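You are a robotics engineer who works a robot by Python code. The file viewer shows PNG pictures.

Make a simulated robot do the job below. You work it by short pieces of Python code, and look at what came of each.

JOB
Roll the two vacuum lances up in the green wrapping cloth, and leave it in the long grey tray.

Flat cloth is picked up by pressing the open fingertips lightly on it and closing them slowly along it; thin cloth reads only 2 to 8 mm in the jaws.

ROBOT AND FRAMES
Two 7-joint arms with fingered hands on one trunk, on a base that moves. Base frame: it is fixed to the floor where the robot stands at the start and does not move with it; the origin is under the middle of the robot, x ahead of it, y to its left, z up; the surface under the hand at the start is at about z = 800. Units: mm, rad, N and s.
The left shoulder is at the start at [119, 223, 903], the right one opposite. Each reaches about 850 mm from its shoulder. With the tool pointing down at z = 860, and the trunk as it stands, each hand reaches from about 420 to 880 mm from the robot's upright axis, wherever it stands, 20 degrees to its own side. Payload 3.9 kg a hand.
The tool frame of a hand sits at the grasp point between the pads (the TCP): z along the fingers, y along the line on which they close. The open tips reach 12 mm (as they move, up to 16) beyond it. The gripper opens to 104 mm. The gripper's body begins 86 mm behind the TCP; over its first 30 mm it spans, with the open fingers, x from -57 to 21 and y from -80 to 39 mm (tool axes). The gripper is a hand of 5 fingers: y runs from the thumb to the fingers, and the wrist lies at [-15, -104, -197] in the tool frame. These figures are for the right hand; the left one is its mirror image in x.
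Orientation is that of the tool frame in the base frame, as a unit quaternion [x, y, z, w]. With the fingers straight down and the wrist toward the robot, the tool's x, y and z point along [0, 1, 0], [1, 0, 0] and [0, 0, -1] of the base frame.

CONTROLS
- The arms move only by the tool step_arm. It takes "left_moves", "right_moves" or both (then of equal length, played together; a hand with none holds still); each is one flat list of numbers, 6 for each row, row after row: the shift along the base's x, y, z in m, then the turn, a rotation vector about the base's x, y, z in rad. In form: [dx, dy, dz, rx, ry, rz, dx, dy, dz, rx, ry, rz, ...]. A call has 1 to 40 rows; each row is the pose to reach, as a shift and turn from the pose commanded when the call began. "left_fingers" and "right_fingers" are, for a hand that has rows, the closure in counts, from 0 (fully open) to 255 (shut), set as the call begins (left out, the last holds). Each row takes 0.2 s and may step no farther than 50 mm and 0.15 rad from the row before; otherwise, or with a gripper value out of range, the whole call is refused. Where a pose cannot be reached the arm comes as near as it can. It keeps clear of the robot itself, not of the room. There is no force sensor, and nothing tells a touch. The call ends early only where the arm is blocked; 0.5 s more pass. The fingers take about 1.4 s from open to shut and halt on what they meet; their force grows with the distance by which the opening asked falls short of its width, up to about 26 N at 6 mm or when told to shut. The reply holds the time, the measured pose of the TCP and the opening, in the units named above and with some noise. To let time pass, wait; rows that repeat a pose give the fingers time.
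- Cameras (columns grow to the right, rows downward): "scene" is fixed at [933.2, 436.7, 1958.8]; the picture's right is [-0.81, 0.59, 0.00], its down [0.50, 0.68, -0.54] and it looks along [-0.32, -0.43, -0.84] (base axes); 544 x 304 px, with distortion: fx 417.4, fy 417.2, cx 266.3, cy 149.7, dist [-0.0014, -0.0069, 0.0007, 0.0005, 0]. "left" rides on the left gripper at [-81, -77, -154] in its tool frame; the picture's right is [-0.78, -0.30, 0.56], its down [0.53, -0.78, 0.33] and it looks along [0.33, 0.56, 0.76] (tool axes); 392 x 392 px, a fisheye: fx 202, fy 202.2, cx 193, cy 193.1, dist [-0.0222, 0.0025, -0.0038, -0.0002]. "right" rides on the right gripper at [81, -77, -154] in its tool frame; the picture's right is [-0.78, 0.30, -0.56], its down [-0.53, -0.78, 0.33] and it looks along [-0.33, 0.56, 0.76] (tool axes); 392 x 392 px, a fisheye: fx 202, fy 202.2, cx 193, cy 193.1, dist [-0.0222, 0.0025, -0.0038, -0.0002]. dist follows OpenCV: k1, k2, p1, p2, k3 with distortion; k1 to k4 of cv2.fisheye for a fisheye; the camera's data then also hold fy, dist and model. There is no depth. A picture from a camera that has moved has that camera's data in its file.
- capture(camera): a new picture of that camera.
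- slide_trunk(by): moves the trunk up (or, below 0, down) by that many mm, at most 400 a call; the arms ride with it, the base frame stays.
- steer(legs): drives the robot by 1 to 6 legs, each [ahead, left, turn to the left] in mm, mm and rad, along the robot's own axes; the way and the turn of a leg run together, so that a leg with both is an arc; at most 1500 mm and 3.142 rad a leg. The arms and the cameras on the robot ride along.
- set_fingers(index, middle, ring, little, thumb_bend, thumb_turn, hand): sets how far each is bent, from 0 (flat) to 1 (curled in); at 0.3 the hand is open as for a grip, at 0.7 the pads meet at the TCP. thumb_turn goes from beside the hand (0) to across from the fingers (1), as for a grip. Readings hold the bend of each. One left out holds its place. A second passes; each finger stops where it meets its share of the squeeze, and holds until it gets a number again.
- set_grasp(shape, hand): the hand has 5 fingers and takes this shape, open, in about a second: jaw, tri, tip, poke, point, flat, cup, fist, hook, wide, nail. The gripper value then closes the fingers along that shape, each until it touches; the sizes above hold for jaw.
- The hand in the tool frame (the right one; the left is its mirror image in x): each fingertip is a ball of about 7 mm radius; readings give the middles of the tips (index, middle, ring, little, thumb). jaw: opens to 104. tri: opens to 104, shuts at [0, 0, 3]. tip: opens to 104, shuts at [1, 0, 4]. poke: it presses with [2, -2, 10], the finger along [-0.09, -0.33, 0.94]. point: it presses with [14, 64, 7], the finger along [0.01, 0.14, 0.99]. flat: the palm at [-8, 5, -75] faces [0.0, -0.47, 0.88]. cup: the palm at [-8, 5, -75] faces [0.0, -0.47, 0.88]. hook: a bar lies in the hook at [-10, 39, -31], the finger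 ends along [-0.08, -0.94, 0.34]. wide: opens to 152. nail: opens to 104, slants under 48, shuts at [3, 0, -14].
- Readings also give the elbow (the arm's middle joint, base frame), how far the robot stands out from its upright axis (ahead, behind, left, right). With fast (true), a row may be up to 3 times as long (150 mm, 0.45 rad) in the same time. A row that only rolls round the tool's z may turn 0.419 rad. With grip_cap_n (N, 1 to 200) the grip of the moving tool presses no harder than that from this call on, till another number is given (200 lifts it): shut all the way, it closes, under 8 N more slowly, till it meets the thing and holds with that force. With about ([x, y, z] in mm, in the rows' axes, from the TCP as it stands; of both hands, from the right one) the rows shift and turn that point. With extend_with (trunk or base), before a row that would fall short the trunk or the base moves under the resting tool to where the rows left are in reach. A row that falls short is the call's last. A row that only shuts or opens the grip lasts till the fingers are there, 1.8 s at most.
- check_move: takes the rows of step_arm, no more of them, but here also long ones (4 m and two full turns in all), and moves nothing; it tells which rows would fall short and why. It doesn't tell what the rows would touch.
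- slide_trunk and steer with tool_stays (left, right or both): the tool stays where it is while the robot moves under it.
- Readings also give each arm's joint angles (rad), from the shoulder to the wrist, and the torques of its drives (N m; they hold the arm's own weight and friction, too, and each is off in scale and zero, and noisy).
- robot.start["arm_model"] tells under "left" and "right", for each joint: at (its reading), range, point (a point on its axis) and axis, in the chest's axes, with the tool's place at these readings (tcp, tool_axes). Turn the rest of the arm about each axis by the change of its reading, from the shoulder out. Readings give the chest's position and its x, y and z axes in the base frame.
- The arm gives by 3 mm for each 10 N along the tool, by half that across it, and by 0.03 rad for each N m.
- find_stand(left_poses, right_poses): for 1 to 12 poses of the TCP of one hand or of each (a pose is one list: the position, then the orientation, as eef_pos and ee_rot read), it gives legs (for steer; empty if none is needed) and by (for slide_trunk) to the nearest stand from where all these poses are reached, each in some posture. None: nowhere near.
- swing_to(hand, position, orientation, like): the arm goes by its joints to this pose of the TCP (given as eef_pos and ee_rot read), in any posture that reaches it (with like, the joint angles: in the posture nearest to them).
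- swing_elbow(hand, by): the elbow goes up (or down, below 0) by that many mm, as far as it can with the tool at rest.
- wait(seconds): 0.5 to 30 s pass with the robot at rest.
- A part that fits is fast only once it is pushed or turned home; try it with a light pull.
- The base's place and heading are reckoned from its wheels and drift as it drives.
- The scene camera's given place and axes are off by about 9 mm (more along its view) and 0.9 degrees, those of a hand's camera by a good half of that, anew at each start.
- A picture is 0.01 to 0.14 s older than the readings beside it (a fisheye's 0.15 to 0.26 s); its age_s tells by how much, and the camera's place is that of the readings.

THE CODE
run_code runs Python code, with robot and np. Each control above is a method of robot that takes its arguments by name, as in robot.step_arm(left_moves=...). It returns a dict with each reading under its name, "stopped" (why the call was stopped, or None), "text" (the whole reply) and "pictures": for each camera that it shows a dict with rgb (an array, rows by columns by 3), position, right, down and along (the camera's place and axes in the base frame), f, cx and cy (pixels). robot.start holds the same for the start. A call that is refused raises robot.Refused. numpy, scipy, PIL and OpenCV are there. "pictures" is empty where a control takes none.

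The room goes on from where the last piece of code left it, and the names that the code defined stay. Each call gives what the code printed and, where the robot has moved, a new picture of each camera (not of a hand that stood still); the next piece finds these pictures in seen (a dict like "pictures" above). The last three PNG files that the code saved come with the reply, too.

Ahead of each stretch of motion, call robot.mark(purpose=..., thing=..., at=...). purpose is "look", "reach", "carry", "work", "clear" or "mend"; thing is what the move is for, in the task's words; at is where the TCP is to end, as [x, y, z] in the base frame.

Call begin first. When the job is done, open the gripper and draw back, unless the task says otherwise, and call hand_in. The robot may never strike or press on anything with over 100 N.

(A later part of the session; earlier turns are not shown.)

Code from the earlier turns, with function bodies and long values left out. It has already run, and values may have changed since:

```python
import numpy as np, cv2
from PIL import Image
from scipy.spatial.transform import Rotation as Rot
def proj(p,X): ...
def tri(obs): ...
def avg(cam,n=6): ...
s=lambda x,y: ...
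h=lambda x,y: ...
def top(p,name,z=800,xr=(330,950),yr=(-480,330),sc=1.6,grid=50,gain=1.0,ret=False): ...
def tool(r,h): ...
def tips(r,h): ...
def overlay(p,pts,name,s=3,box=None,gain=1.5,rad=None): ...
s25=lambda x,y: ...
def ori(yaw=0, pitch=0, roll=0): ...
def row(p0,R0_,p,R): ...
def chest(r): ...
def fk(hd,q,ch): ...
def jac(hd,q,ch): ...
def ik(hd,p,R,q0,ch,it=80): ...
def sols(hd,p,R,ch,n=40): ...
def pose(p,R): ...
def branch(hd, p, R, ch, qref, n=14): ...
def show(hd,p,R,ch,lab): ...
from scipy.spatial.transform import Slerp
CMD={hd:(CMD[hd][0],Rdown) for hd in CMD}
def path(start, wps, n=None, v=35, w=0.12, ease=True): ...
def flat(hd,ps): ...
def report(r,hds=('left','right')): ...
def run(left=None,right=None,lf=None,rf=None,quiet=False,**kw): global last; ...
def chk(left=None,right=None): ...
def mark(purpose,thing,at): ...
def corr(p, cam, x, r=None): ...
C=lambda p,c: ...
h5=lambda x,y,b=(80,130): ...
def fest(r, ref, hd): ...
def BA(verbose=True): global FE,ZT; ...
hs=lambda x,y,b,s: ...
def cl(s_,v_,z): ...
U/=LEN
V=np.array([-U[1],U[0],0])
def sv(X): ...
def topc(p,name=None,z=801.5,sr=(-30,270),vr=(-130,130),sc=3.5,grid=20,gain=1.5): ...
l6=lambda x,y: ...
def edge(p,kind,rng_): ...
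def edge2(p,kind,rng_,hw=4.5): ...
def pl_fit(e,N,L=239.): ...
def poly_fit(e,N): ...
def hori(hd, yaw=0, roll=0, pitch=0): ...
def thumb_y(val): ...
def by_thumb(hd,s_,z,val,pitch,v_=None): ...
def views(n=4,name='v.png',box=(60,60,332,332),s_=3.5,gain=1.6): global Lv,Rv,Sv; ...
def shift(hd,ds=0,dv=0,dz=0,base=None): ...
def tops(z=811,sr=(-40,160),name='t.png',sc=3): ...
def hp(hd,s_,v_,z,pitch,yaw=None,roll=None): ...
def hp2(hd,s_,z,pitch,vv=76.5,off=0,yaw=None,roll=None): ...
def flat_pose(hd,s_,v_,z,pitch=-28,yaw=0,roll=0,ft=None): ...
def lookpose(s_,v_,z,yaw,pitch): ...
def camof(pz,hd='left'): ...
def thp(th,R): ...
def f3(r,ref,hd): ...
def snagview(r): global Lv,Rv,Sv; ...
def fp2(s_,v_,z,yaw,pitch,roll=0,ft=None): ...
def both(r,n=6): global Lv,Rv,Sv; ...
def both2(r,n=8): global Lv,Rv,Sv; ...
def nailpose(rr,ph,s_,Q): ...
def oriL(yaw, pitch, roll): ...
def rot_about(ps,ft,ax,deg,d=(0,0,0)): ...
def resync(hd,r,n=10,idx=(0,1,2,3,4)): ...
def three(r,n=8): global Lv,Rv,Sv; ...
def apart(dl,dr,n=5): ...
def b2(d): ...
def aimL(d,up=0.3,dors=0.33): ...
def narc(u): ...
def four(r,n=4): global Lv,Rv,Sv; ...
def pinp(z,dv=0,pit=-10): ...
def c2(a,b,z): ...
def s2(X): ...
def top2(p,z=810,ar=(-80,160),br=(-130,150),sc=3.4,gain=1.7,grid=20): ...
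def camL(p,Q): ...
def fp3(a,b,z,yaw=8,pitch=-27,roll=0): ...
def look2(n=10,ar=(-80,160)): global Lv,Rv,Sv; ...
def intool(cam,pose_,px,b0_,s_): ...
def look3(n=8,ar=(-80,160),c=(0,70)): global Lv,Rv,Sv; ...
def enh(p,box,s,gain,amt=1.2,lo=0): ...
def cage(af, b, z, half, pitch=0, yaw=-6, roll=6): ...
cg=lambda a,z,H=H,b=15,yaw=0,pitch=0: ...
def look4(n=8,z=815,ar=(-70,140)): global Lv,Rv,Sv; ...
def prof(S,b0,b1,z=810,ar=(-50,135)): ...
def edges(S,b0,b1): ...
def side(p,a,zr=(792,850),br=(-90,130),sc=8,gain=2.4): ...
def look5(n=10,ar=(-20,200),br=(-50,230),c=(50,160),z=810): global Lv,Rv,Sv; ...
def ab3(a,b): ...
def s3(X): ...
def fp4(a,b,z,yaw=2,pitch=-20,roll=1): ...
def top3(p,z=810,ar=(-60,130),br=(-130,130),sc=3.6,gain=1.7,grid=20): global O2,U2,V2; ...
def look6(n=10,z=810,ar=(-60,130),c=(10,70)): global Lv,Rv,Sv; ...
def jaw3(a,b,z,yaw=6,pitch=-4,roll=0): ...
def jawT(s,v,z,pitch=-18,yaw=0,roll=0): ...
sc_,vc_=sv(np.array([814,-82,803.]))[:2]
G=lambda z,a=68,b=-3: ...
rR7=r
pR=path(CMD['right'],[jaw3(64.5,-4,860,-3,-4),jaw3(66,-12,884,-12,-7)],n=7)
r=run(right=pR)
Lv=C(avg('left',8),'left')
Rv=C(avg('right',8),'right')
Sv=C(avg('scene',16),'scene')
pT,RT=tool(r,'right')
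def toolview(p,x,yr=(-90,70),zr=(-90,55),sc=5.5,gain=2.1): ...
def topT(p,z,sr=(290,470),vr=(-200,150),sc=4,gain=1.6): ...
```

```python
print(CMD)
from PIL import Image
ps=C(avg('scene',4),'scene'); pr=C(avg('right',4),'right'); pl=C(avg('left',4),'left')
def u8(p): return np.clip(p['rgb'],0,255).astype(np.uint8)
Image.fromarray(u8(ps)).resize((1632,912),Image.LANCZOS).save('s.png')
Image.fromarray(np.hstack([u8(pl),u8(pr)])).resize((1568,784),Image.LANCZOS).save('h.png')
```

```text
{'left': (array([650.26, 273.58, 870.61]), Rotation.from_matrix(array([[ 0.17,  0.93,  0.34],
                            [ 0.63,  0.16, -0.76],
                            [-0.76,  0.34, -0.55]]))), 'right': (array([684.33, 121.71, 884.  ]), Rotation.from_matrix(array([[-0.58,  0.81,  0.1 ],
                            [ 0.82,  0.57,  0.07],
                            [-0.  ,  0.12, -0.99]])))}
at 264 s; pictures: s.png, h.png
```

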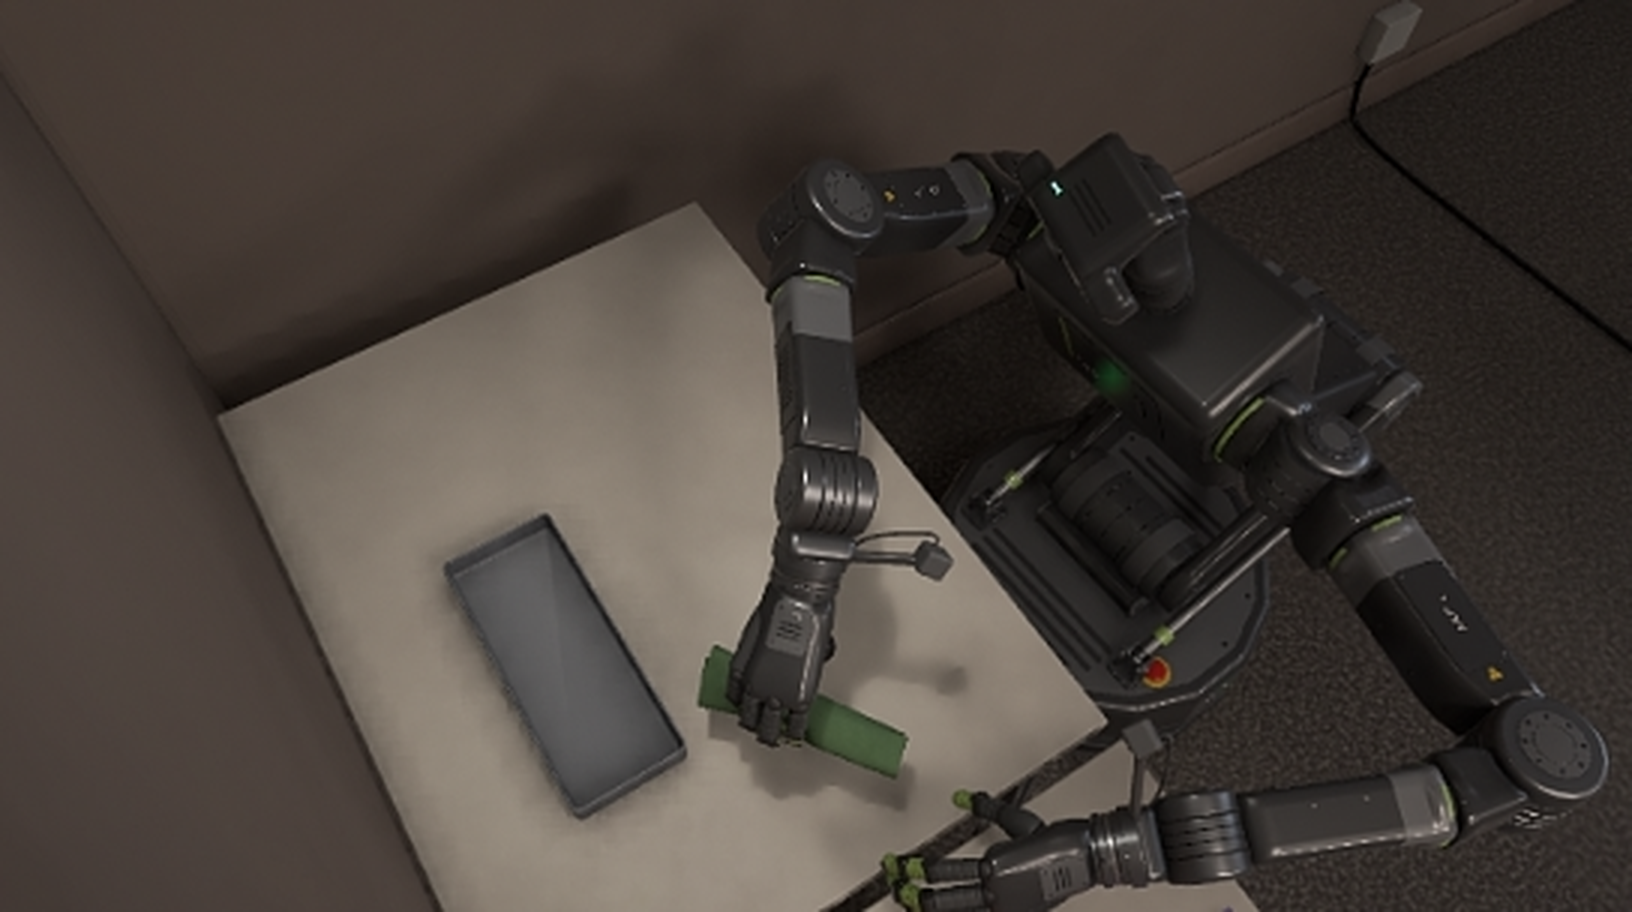

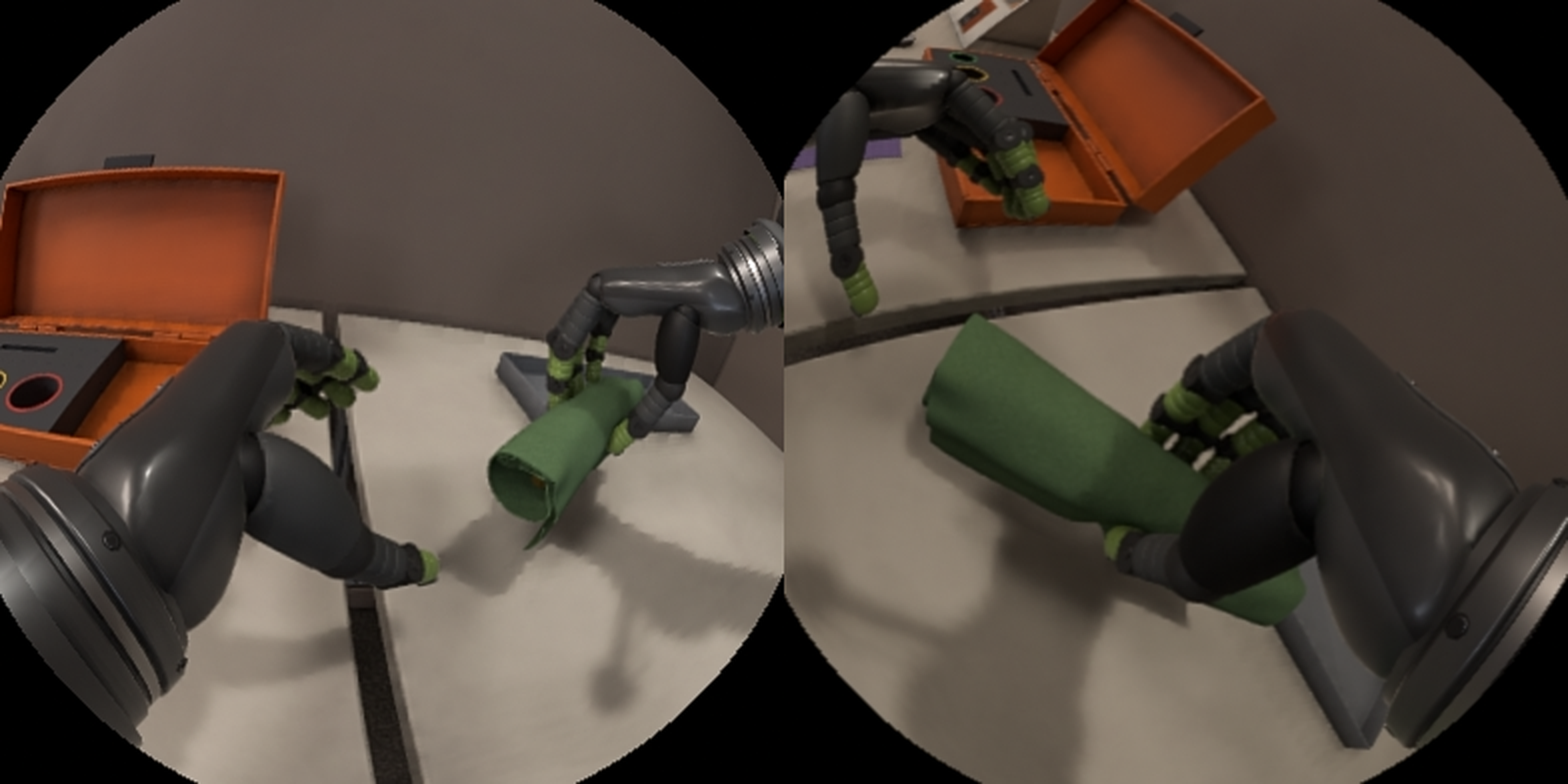

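```python
pA=jawT(404,-30,874,pitch=-13,yaw=5)
pM=jawT(392,-12,892,pitch=-12,yaw=11)
print(pA[0],pM[0],sv(CMD['right'][0]))
rows=path(CMD['right'],[pM,pA],v=16,w=0.07)
# tail tip clearance
for p,R in rows:
    t=[sv(p+R.apply([x,-24,46])) for x in(100,0,-90)]
    print(np.round(sv(p)),np.round(t).tolist())
chk(right=rows)
```

```text
[839.62 -88.69 874.  ] [829.13 -69.77 892.  ] [232.05 167.02 884.  ]
[234. 165. 884.] [[156.0, 231.0, 836.0], [220.0, 154.0, 836.0], [277.0, 85.0, 836.0]]
[239. 161. 885.] [[162.0, 227.0, 836.0], [225.0, 149.0, 836.0], [281.0, 79.0, 836.0]]
[247. 153. 886.] [[171.0, 221.0, 837.0], [233.0, 142.0, 837.0], [288.0, 71.0, 837.0]]
[258. 142. 887.] [[184.0, 212.0, 838.0], [244.0, 131.0, 838.0], [297.0, 59.0, 838.0]]
[271. 129. 888.] [[200.0, 202.0, 839.0], [256.0, 119.0, 839.0], [307.0, 45.0, 839.0]]
[283. 117. 889.] [[215.0, 192.0, 839.0], [269.0, 107.0, 840.0], [317.0, 31.0, 840.0]]
[295. 104. 890.] [[230.0, 181.0, 840.0], [280.0, 95.0, 840.0], [326.0, 18.0, 841.0]]
[306.  92. 890.] [[244.0, 172.0, 841.0], [292.0, 84.0, 841.0], [335.0, 5.0, 842.0]]
[317.  80. 891.] [[258.0, 162.0, 841.0], [303.0, 72.0, 841.0], [343.0, -8.0, 842.0]]
[328.  68. 891.] [[271.0, 152.0, 841.0], [313.0, 61.0, 842.0], [351.0, -21.0, 842.0]]
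[338.  56. 891.] [[285.0, 142.0, 841.0], [323.0, 50.0, 842.0], [358.0, -33.0, 842.0]]
[348.  45. 892.] [[298.0, 133.0, 842.0], [333.0, 39.0, 842.0], [365.0, -45.0, 843.0]]
[357.  34. 892.] [[310.0, 123.0, 842.0], [343.0, 28.0, 842.0], [372.0, -57.0, 843.0]]
[366.  22. 892.] [[322.0, 113.0, 842.0], [352.0, 18.0, 842.0], [378.0, -68.0, 843.0]]
[375.  11. 892.] [[334.0, 104.0, 842.0], [361.0, 7.0, 842.0], [384.0, -79.0, 842.0]]
[383.   0. 892.] [[346.0, 94.0, 842.0], [369.0, -3.0, 842.0], [390.0, -91.0, 842.0]]
[391. -10. 892.] [[358.0, 85.0, 842.0], [377.0, -13.0, 842.0], [395.0, -101.0, 842.0]]
[397. -19. 888.] [[369.0, 78.0, 838.0], [384.0, -21.0, 838.0], [397.0, -110.0, 838.0]]
[401. -25. 880.] [[376.0, 73.0, 830.0], [388.0, -27.0, 830.0], [398.0, -116.0, 830.0]]
[403. -29. 875.] [[381.0, 70.0, 825.0], [390.0, -30.0, 825.0], [399.0, -120.0, 825.0]]
[404. -30. 874.] [[382.0, 68.0, 824.0], [391.0, -31.0, 824.0], [399.0, -121.0, 824.0]]
every row is in reach
right fingertips at the last pose, as now bent (base frame): [[856.0, -81.0, 871.0], [854.0, -99.0, 871.0], [851.0, -115.0, 874.0], [844.0, -131.0, 885.0], [807.0, -85.0, 861.0]]
at 264 s; pictures: scene
```

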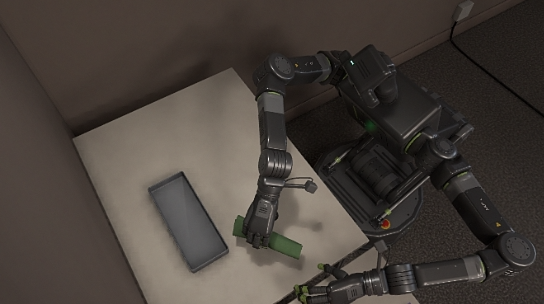

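```python
pM0=(cl(270,130,893),Slerp([0,1],Rot.concatenate([CMD['right'][1],pM[1]]))(0.25))
pM=jawT(392,-12,895,pitch=-12,yaw=11)
rows=path(CMD['right'],[pM0,pM,pA],v=17,w=0.07)
print(len(rows))
mark('carry','the two vacuum lances rolled in the green wrapping cloth, to the long grey tray',jawT(387,-30,821)[0])
r=run(right=rows)
ps=C(avg('scene',4),'scene'); pr=C(avg('right',4),'right'); pl=C(avg('left',4),'left')
Image.fromarray(enh(ps,(120,140,300,304),6,1.5)).save('s.png')
Image.fromarray(np.hstack([enh(pl,(220,120,392,292),5,1.5),enh(pr,(0,100,344,392),2.5,1.5)[:860,:860] if False else cv2.resize(enh(pr,(0,48,344,392),2.5,1.5),(860,860))])).save('h.png')
```

```text
20
t 267.9 stopped None
right pos [841.1 -86.4 871.3] err [ 1.48  2.29 -2.7 ] roterr [ 0.45 -0.97  0.06] grip 22.4 
   q [2.431, 0.124, -2.154, 0.805, -1.461, 0.815, -2.372] tau [21.01, 1.29, 4.22, -5.36, -0.51, -0.95, -0.1] elbow [419.7, -249.1, 1035.3]
   tips [[5.5, 16.0, 4.8], [-12.2, 13.2, 4.6], [-28.6, 11.3, 0.7], [-44.3, 6.6, -11.3], [1.0, -34.1, 3.0]] bend [0.62, 0.64, 0.67, 0.71, 0.55, 1.0]
at 268 s; pictures: scene, right, s.png, h.png
```

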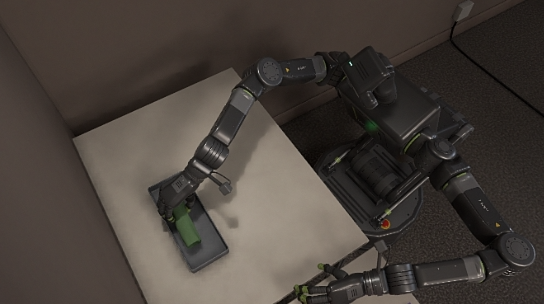

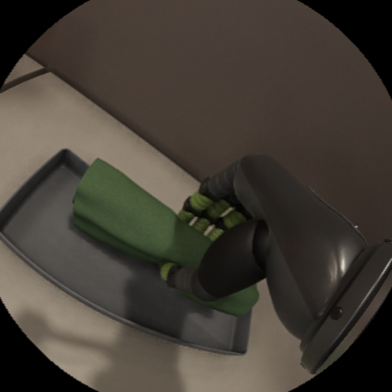

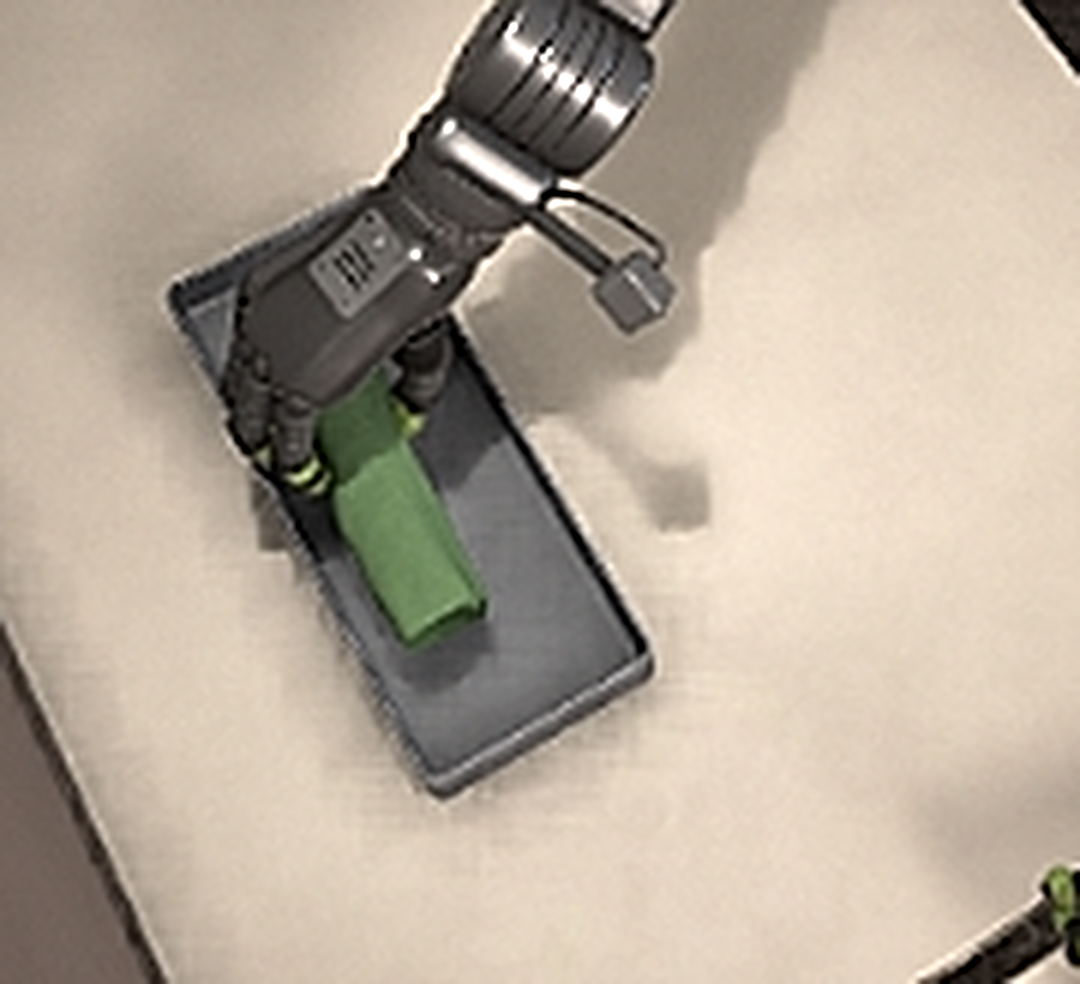

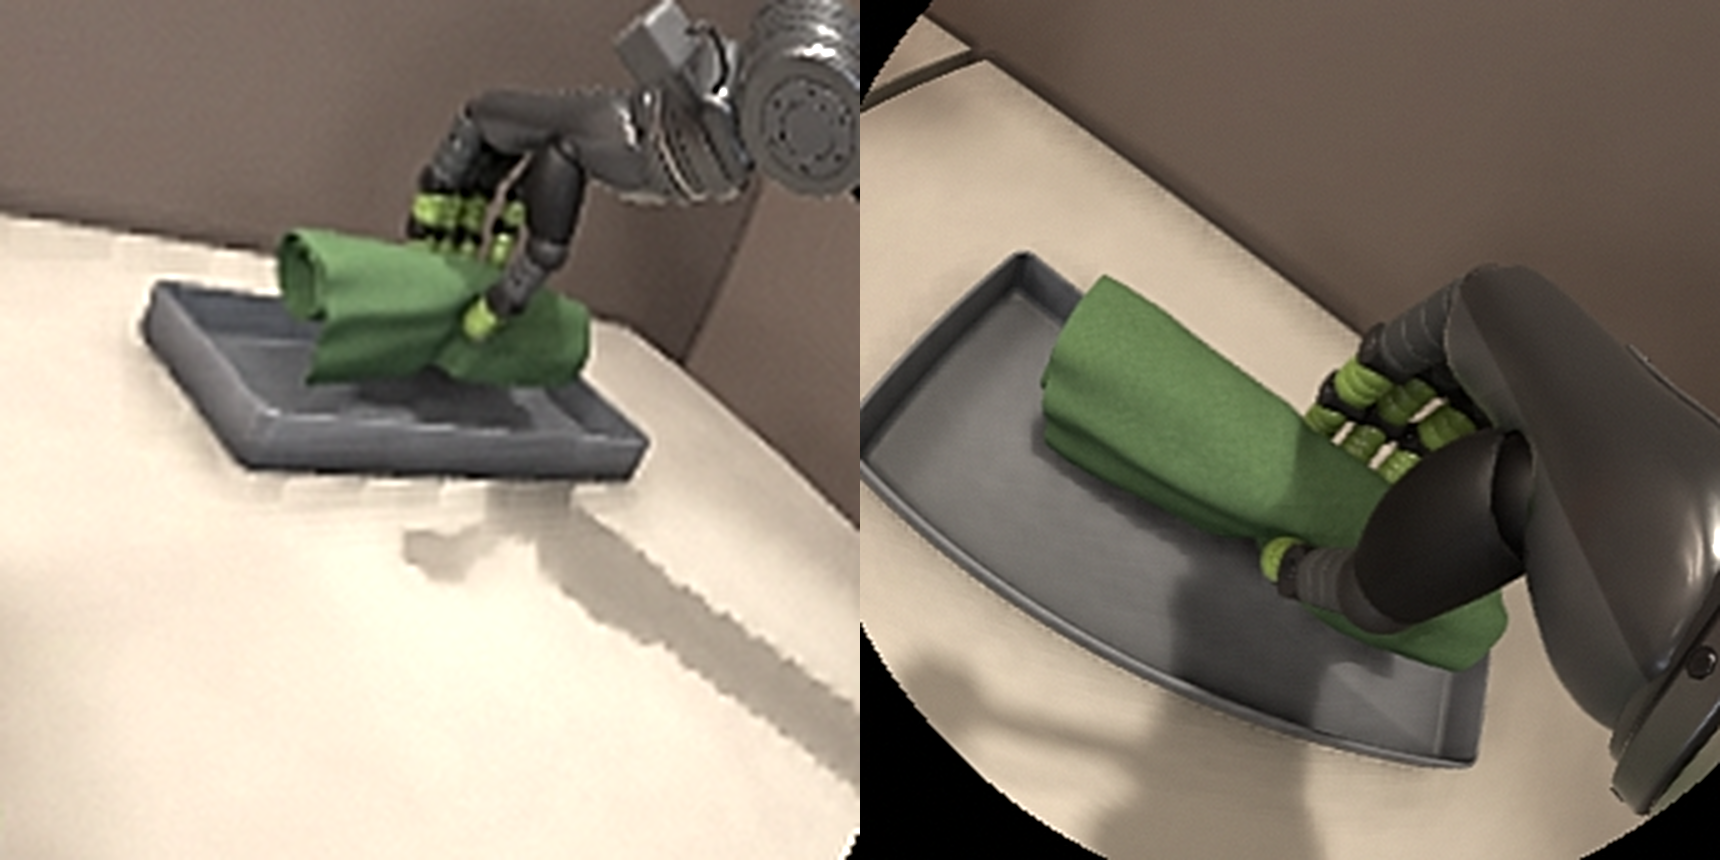

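```python
ps=C(avg('scene',8),'scene'); pr=C(avg('right',8),'right'); pl=C(avg('left',8),'left')
Image.fromarray(np.vstack([topT(pr,827),topT(ps,827)])).save('a.png')
Image.fromarray(np.vstack([topT(pr,868),topT(ps,868)])).save('b.png')
print(np.round(sv(tips(r,'right')),1), sv(tool(r,'right')[0]))
```

```text
[[421.4 -20.6 870.5]
 [420.2 -38.5 869.9]
 [418.9 -55.1 873.1]
 [412.9 -71.5 883.5]
 [373.  -29.4 860.2]] [405.29 -27.59 871.3 ]
at 268 s; pictures: a.png, b.png
```

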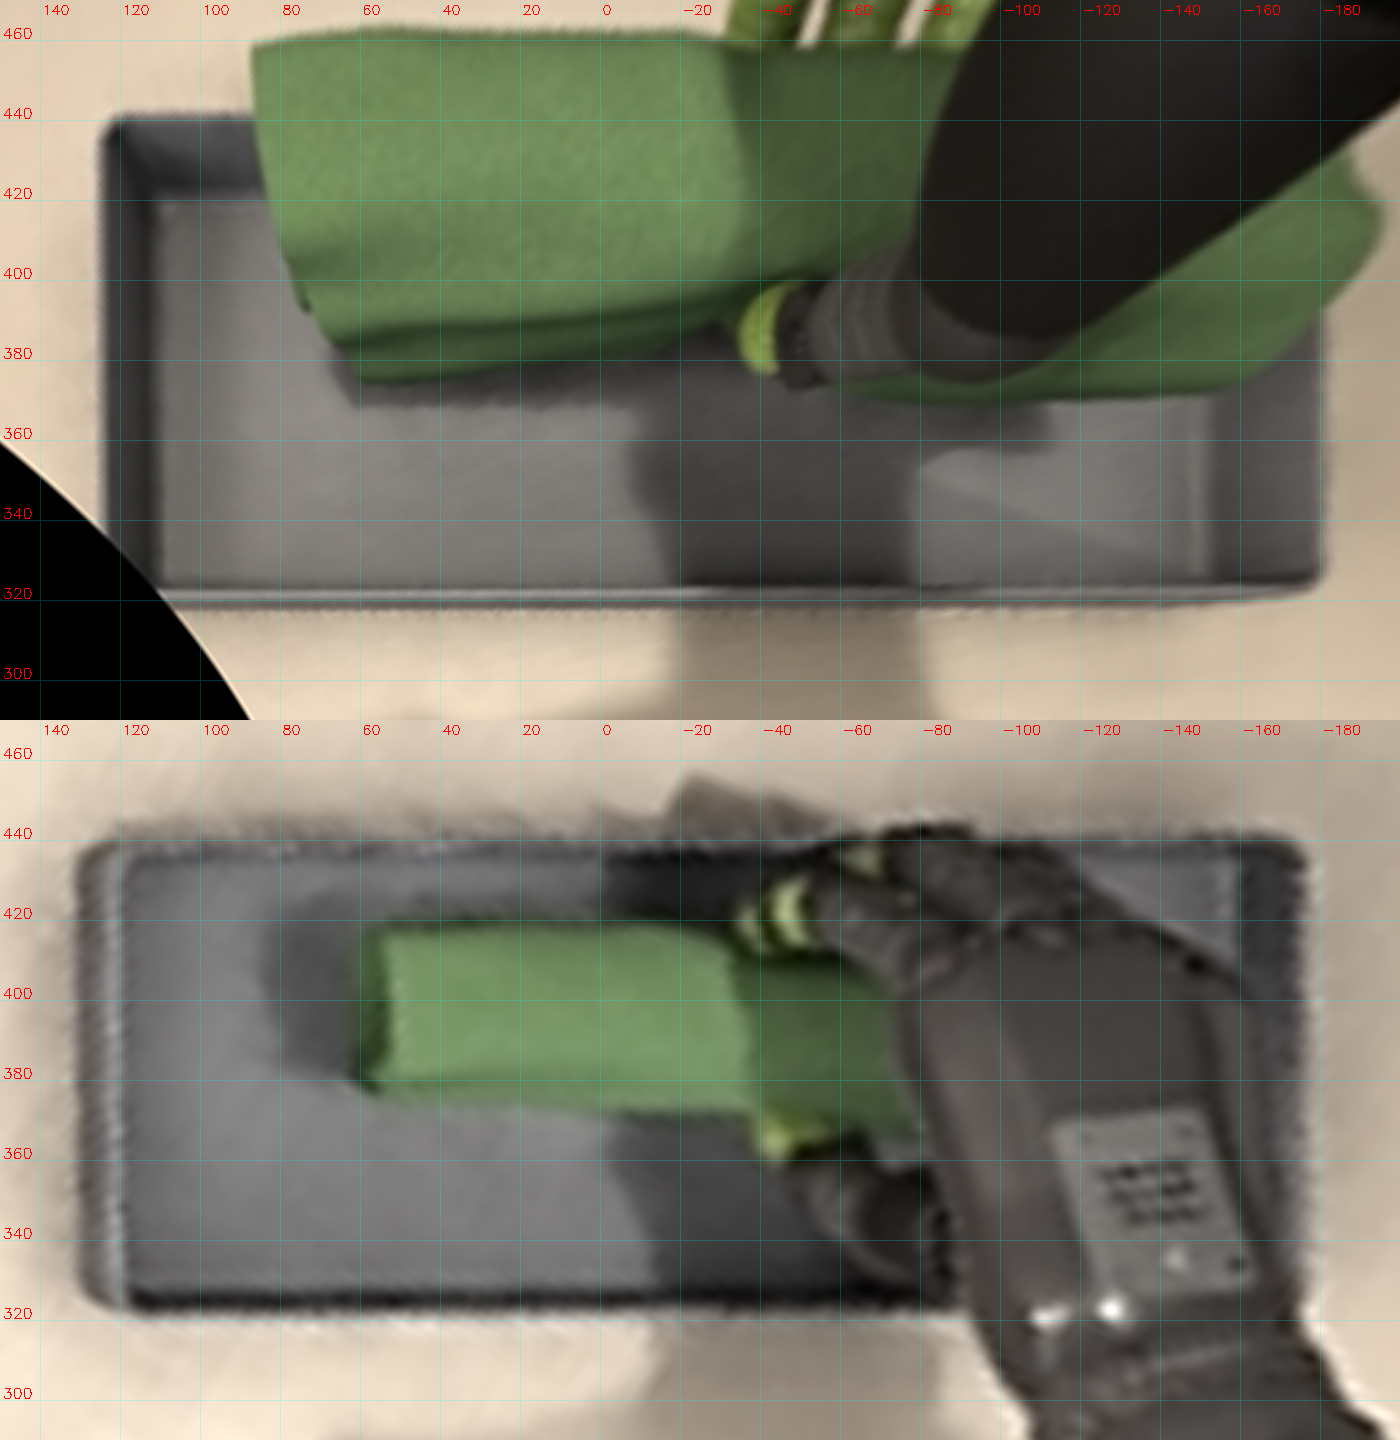

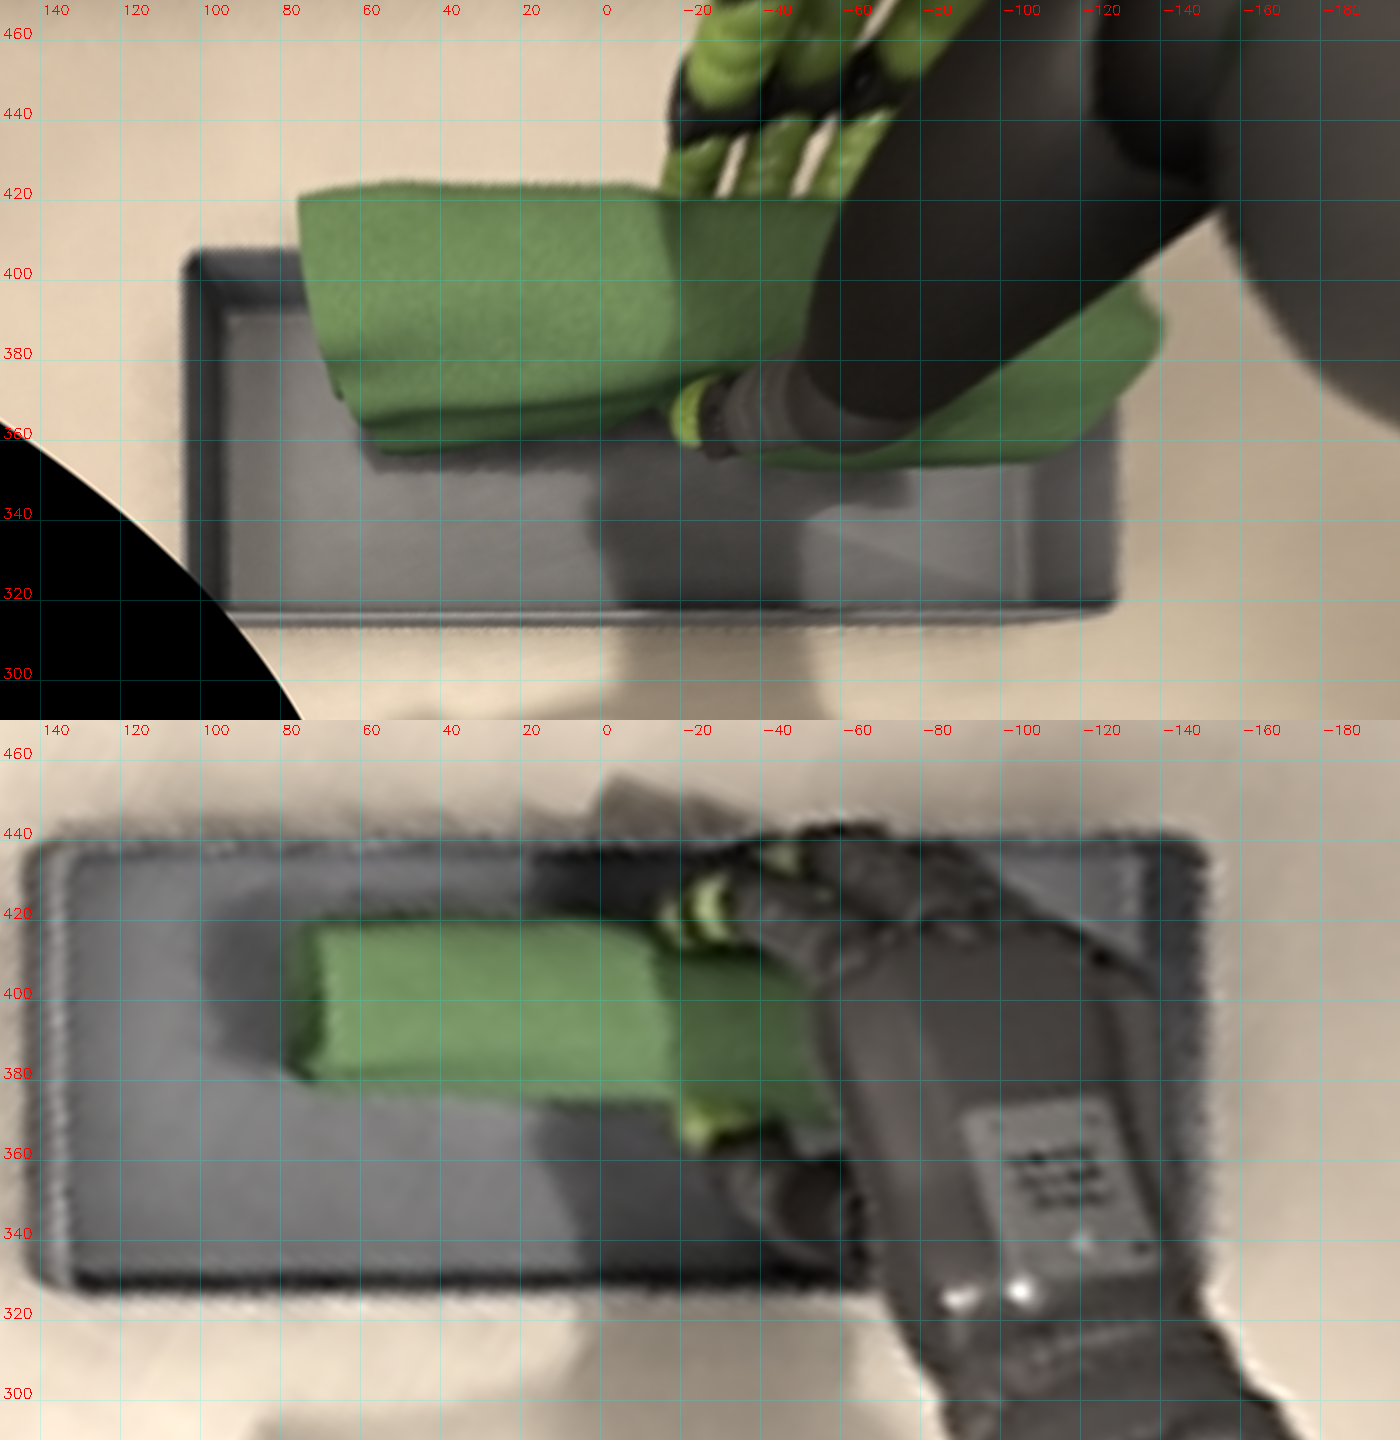

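```python
def grid(p,box,s,gain,step=10):
    im=enh(p,box,s,gain).copy()
    for x in range((box[0]//step+1)*step,box[2],step):
        c=int((x+0.5-box[0])*s); cv2.line(im,(c,0),(c,8),(255,0,0),1); cv2.putText(im,str(x),(c-12,22),0,0.4,(255,0,0),1)
    for y in range((box[1]//step+1)*step,box[3],step):
        c=int((y+0.5-box[1])*s); cv2.line(im,(0,c),(8,c),(255,0,0),1); cv2.putText(im,str(y),(10,c+4),0,0.4,(255,0,0),1)
    return im
Image.fromarray(grid(pl,(245,150,360,225),14,1.9)).save('a.png')
Image.fromarray(grid(pr,(60,150,280,330),7,1.9)).save('b.png')
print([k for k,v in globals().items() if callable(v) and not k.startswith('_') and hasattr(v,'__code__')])
```

```text
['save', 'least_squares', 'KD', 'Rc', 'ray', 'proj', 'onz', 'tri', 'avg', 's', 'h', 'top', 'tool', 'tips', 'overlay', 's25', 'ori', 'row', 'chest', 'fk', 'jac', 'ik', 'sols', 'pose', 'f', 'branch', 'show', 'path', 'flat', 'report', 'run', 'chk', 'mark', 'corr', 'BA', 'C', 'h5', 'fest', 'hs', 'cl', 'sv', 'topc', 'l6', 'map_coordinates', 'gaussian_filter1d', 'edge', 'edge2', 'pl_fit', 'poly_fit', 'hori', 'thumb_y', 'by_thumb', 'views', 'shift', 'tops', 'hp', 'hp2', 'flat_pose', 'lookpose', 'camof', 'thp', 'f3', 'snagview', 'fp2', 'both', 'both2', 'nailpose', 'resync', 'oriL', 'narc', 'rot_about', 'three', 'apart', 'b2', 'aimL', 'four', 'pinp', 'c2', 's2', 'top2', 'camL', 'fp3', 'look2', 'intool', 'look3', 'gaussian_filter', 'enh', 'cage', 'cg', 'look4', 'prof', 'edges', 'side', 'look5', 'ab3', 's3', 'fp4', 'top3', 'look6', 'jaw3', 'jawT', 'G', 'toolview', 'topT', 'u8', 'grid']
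at 268 s; pictures: a.png, b.png
```

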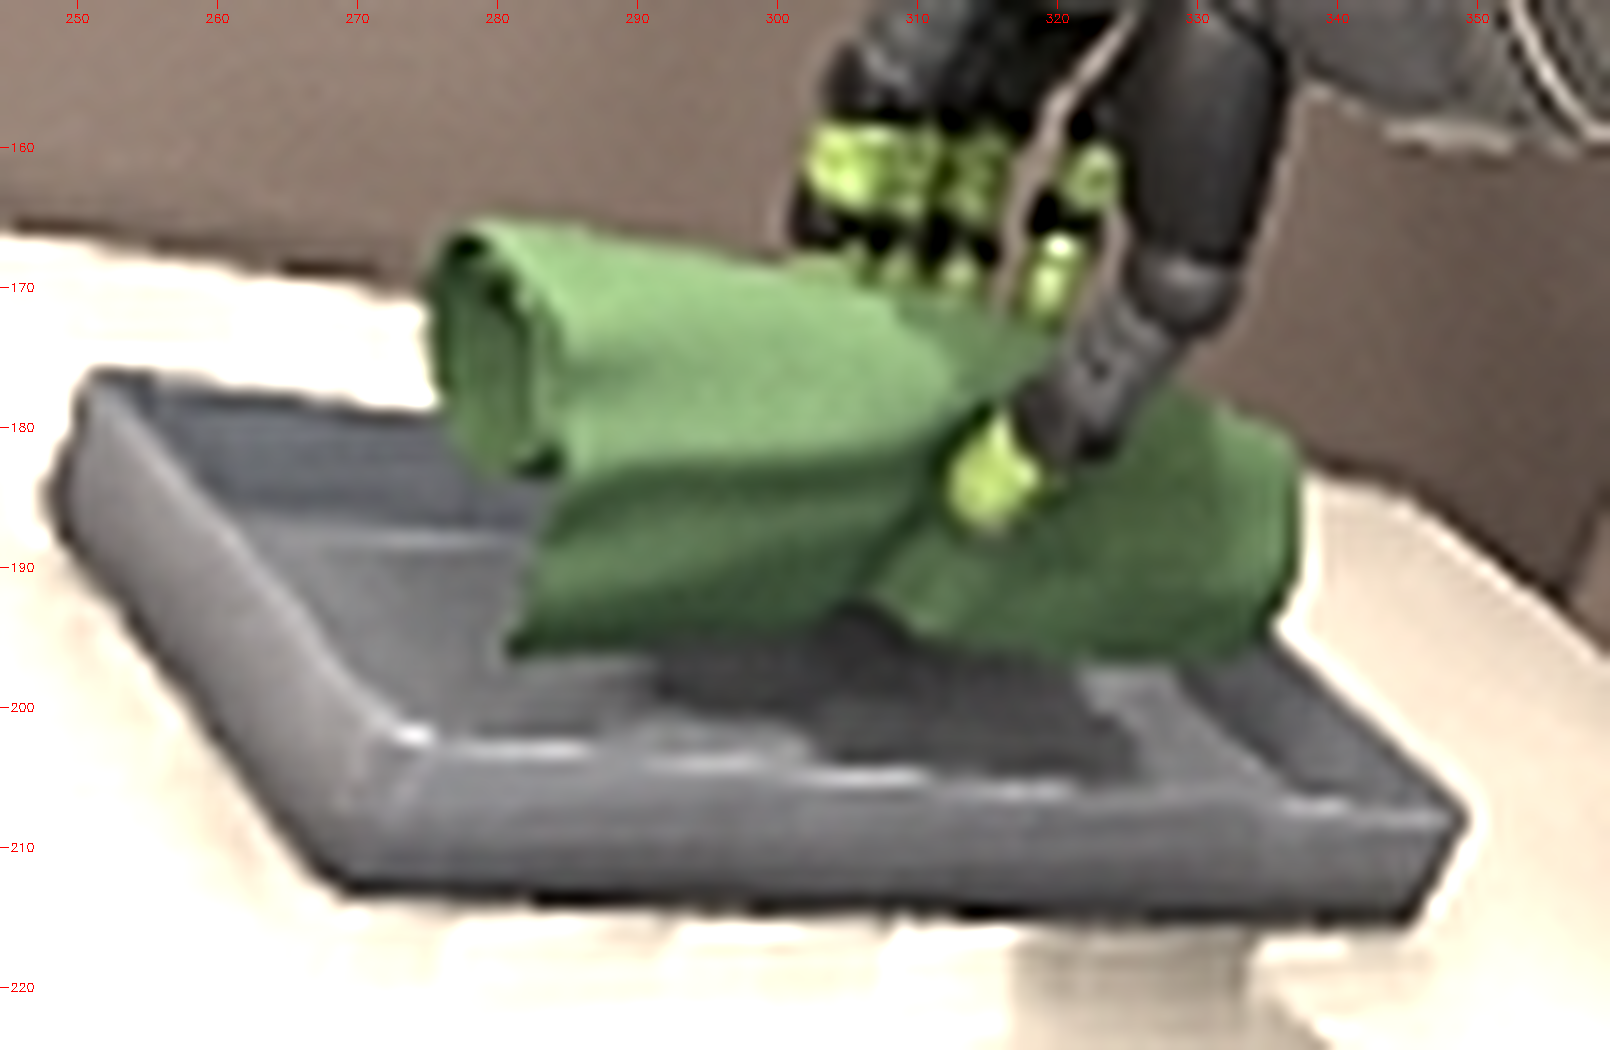

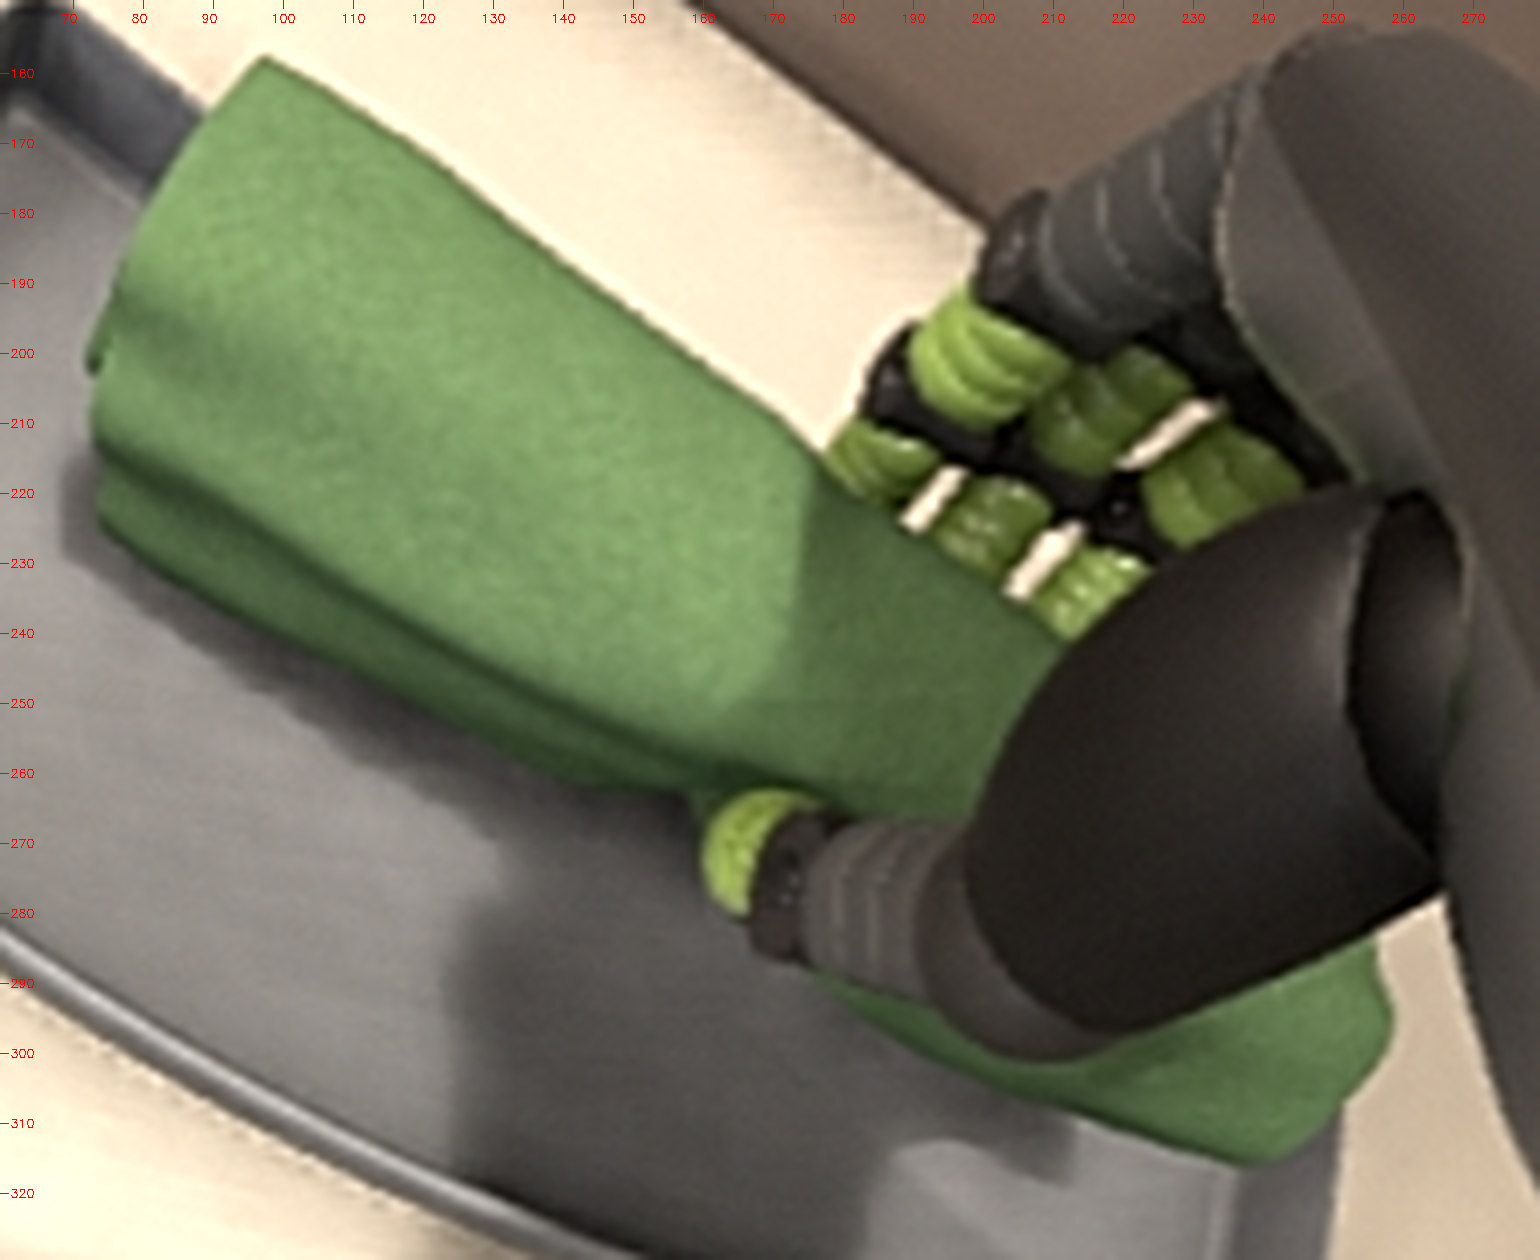

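```python
for nm,a,b in [('corner/poke',(281,196.3),(72.5,202.5)),('corner/front',(281,196.3),(74,223)),('top',(278.5,165.5),(97.5,158)),('thumb',(315.3,184),(168,271)),('notch',(306,192.7),(158,263)),('right low',(331,196.5),(240,315)),('right top',(337,182),(258,296))]:
    X,e=tri([(pl,np.array(a)),(pr,np.array(b))]); print(nm,np.round(sv(X),1),e)
```

```text
corner/poke [383.8  67.5 822.5] [array([-2.6, -4. ]), array([-0.8, 11.9])]
corner/front [379.3  60.5 816.3] [array([-0.4, -0.5]), array([0. , 1.6])]
top [413.   72.8 876.9] [array([0.1, 0.2]), array([ 0.1, -0.7])]
thumb [368.2 -25.5 865.2] [array([-0., -0.]), array([0., 0.])]
notch [389.2 -29.6 828.1] [array([-0.1, -0.1]), array([0. , 0.2])]
right low [ 376.9 -143.2  832.9] [array([2.6, 0.3]), array([-4.1, -5. ])]
right top [ 379.3 -126.5  878.7] [array([-0.4, -0.1]), array([0.6, 0.9])]
at 268 s; pictures: none, as the robot has not moved
```

```python
wps=[jawT(411.5,-29,861,pitch=-14.5,yaw=5),jawT(403,-28,847,pitch=-15,yaw=5),jawT(391,-28,835.5,pitch=-14,yaw=5),jawT(386,-28,826.5,pitch=-12,yaw=5)]
rows=path(CMD['right'],wps,v=6,w=0.05)
print(len(rows)); t=chk(right=rows)
if 'every row is in reach' in t:
    mark('carry','the two vacuum lances rolled in the green wrapping cloth, into the long grey tray',wps[-1][0])
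    r=run(right=rows)
    print(np.round(sv(tips(r,'right')),1), sv(tool(r,'right')[0]))
    ps=C(avg('scene',6),'scene'); pr=C(avg('right',6),'right'); pl=C(avg('left',6),'left')
    Image.fromarray(grid(pl,(245,150,360,225),12,1.9)).save('a.png')
    Image.fromarray(grid(pr,(20,120,300,370),5,1.9)).save('b.png')
    Image.fromarray(np.vstack([topT(pr,820),topT(ps,820)])).save('c.png')
```

```text
13
every row is in reach
right fingertips at the last pose, as now bent (base frame): [[839.0, -78.0, 824.0], [836.0, -96.0, 823.0], [833.0, -112.0, 826.0], [826.0, -127.0, 838.0], [790.0, -83.0, 815.0]]
t 271.0 stopped None
right pos [821.2 -83.7 825.7] err [-0.64  1.53 -0.8 ] roterr [ 0.62 -0.99 -0.01] grip 22.4 
   q [2.367, 0.213, -2.065, 0.998, -1.702, 0.827, -2.182] tau [20.87, 0.8, 5.24, -3.56, -0.66, -0.83, -0.03] elbow [424.3, -273.0, 1018.5]
   tips [[5.5, 16.0, 4.8], [-12.2, 13.2, 4.6], [-28.6, 11.3, 0.7], [-44.3, 6.6, -11.3], [1.0, -34.1, 3.0]] bend [0.62, 0.64, 0.67, 0.71, 0.55, 1.0]
[[401.4 -19.6 824.7]
 [400.1 -37.5 824.1]
 [398.9 -54.1 827.3]
 [393.  -70.5 837.7]
 [352.7 -28.3 815.1]] [385.23 -26.53 825.7 ]
at 271 s; pictures: scene, right, a.png, b.png, c.png
```

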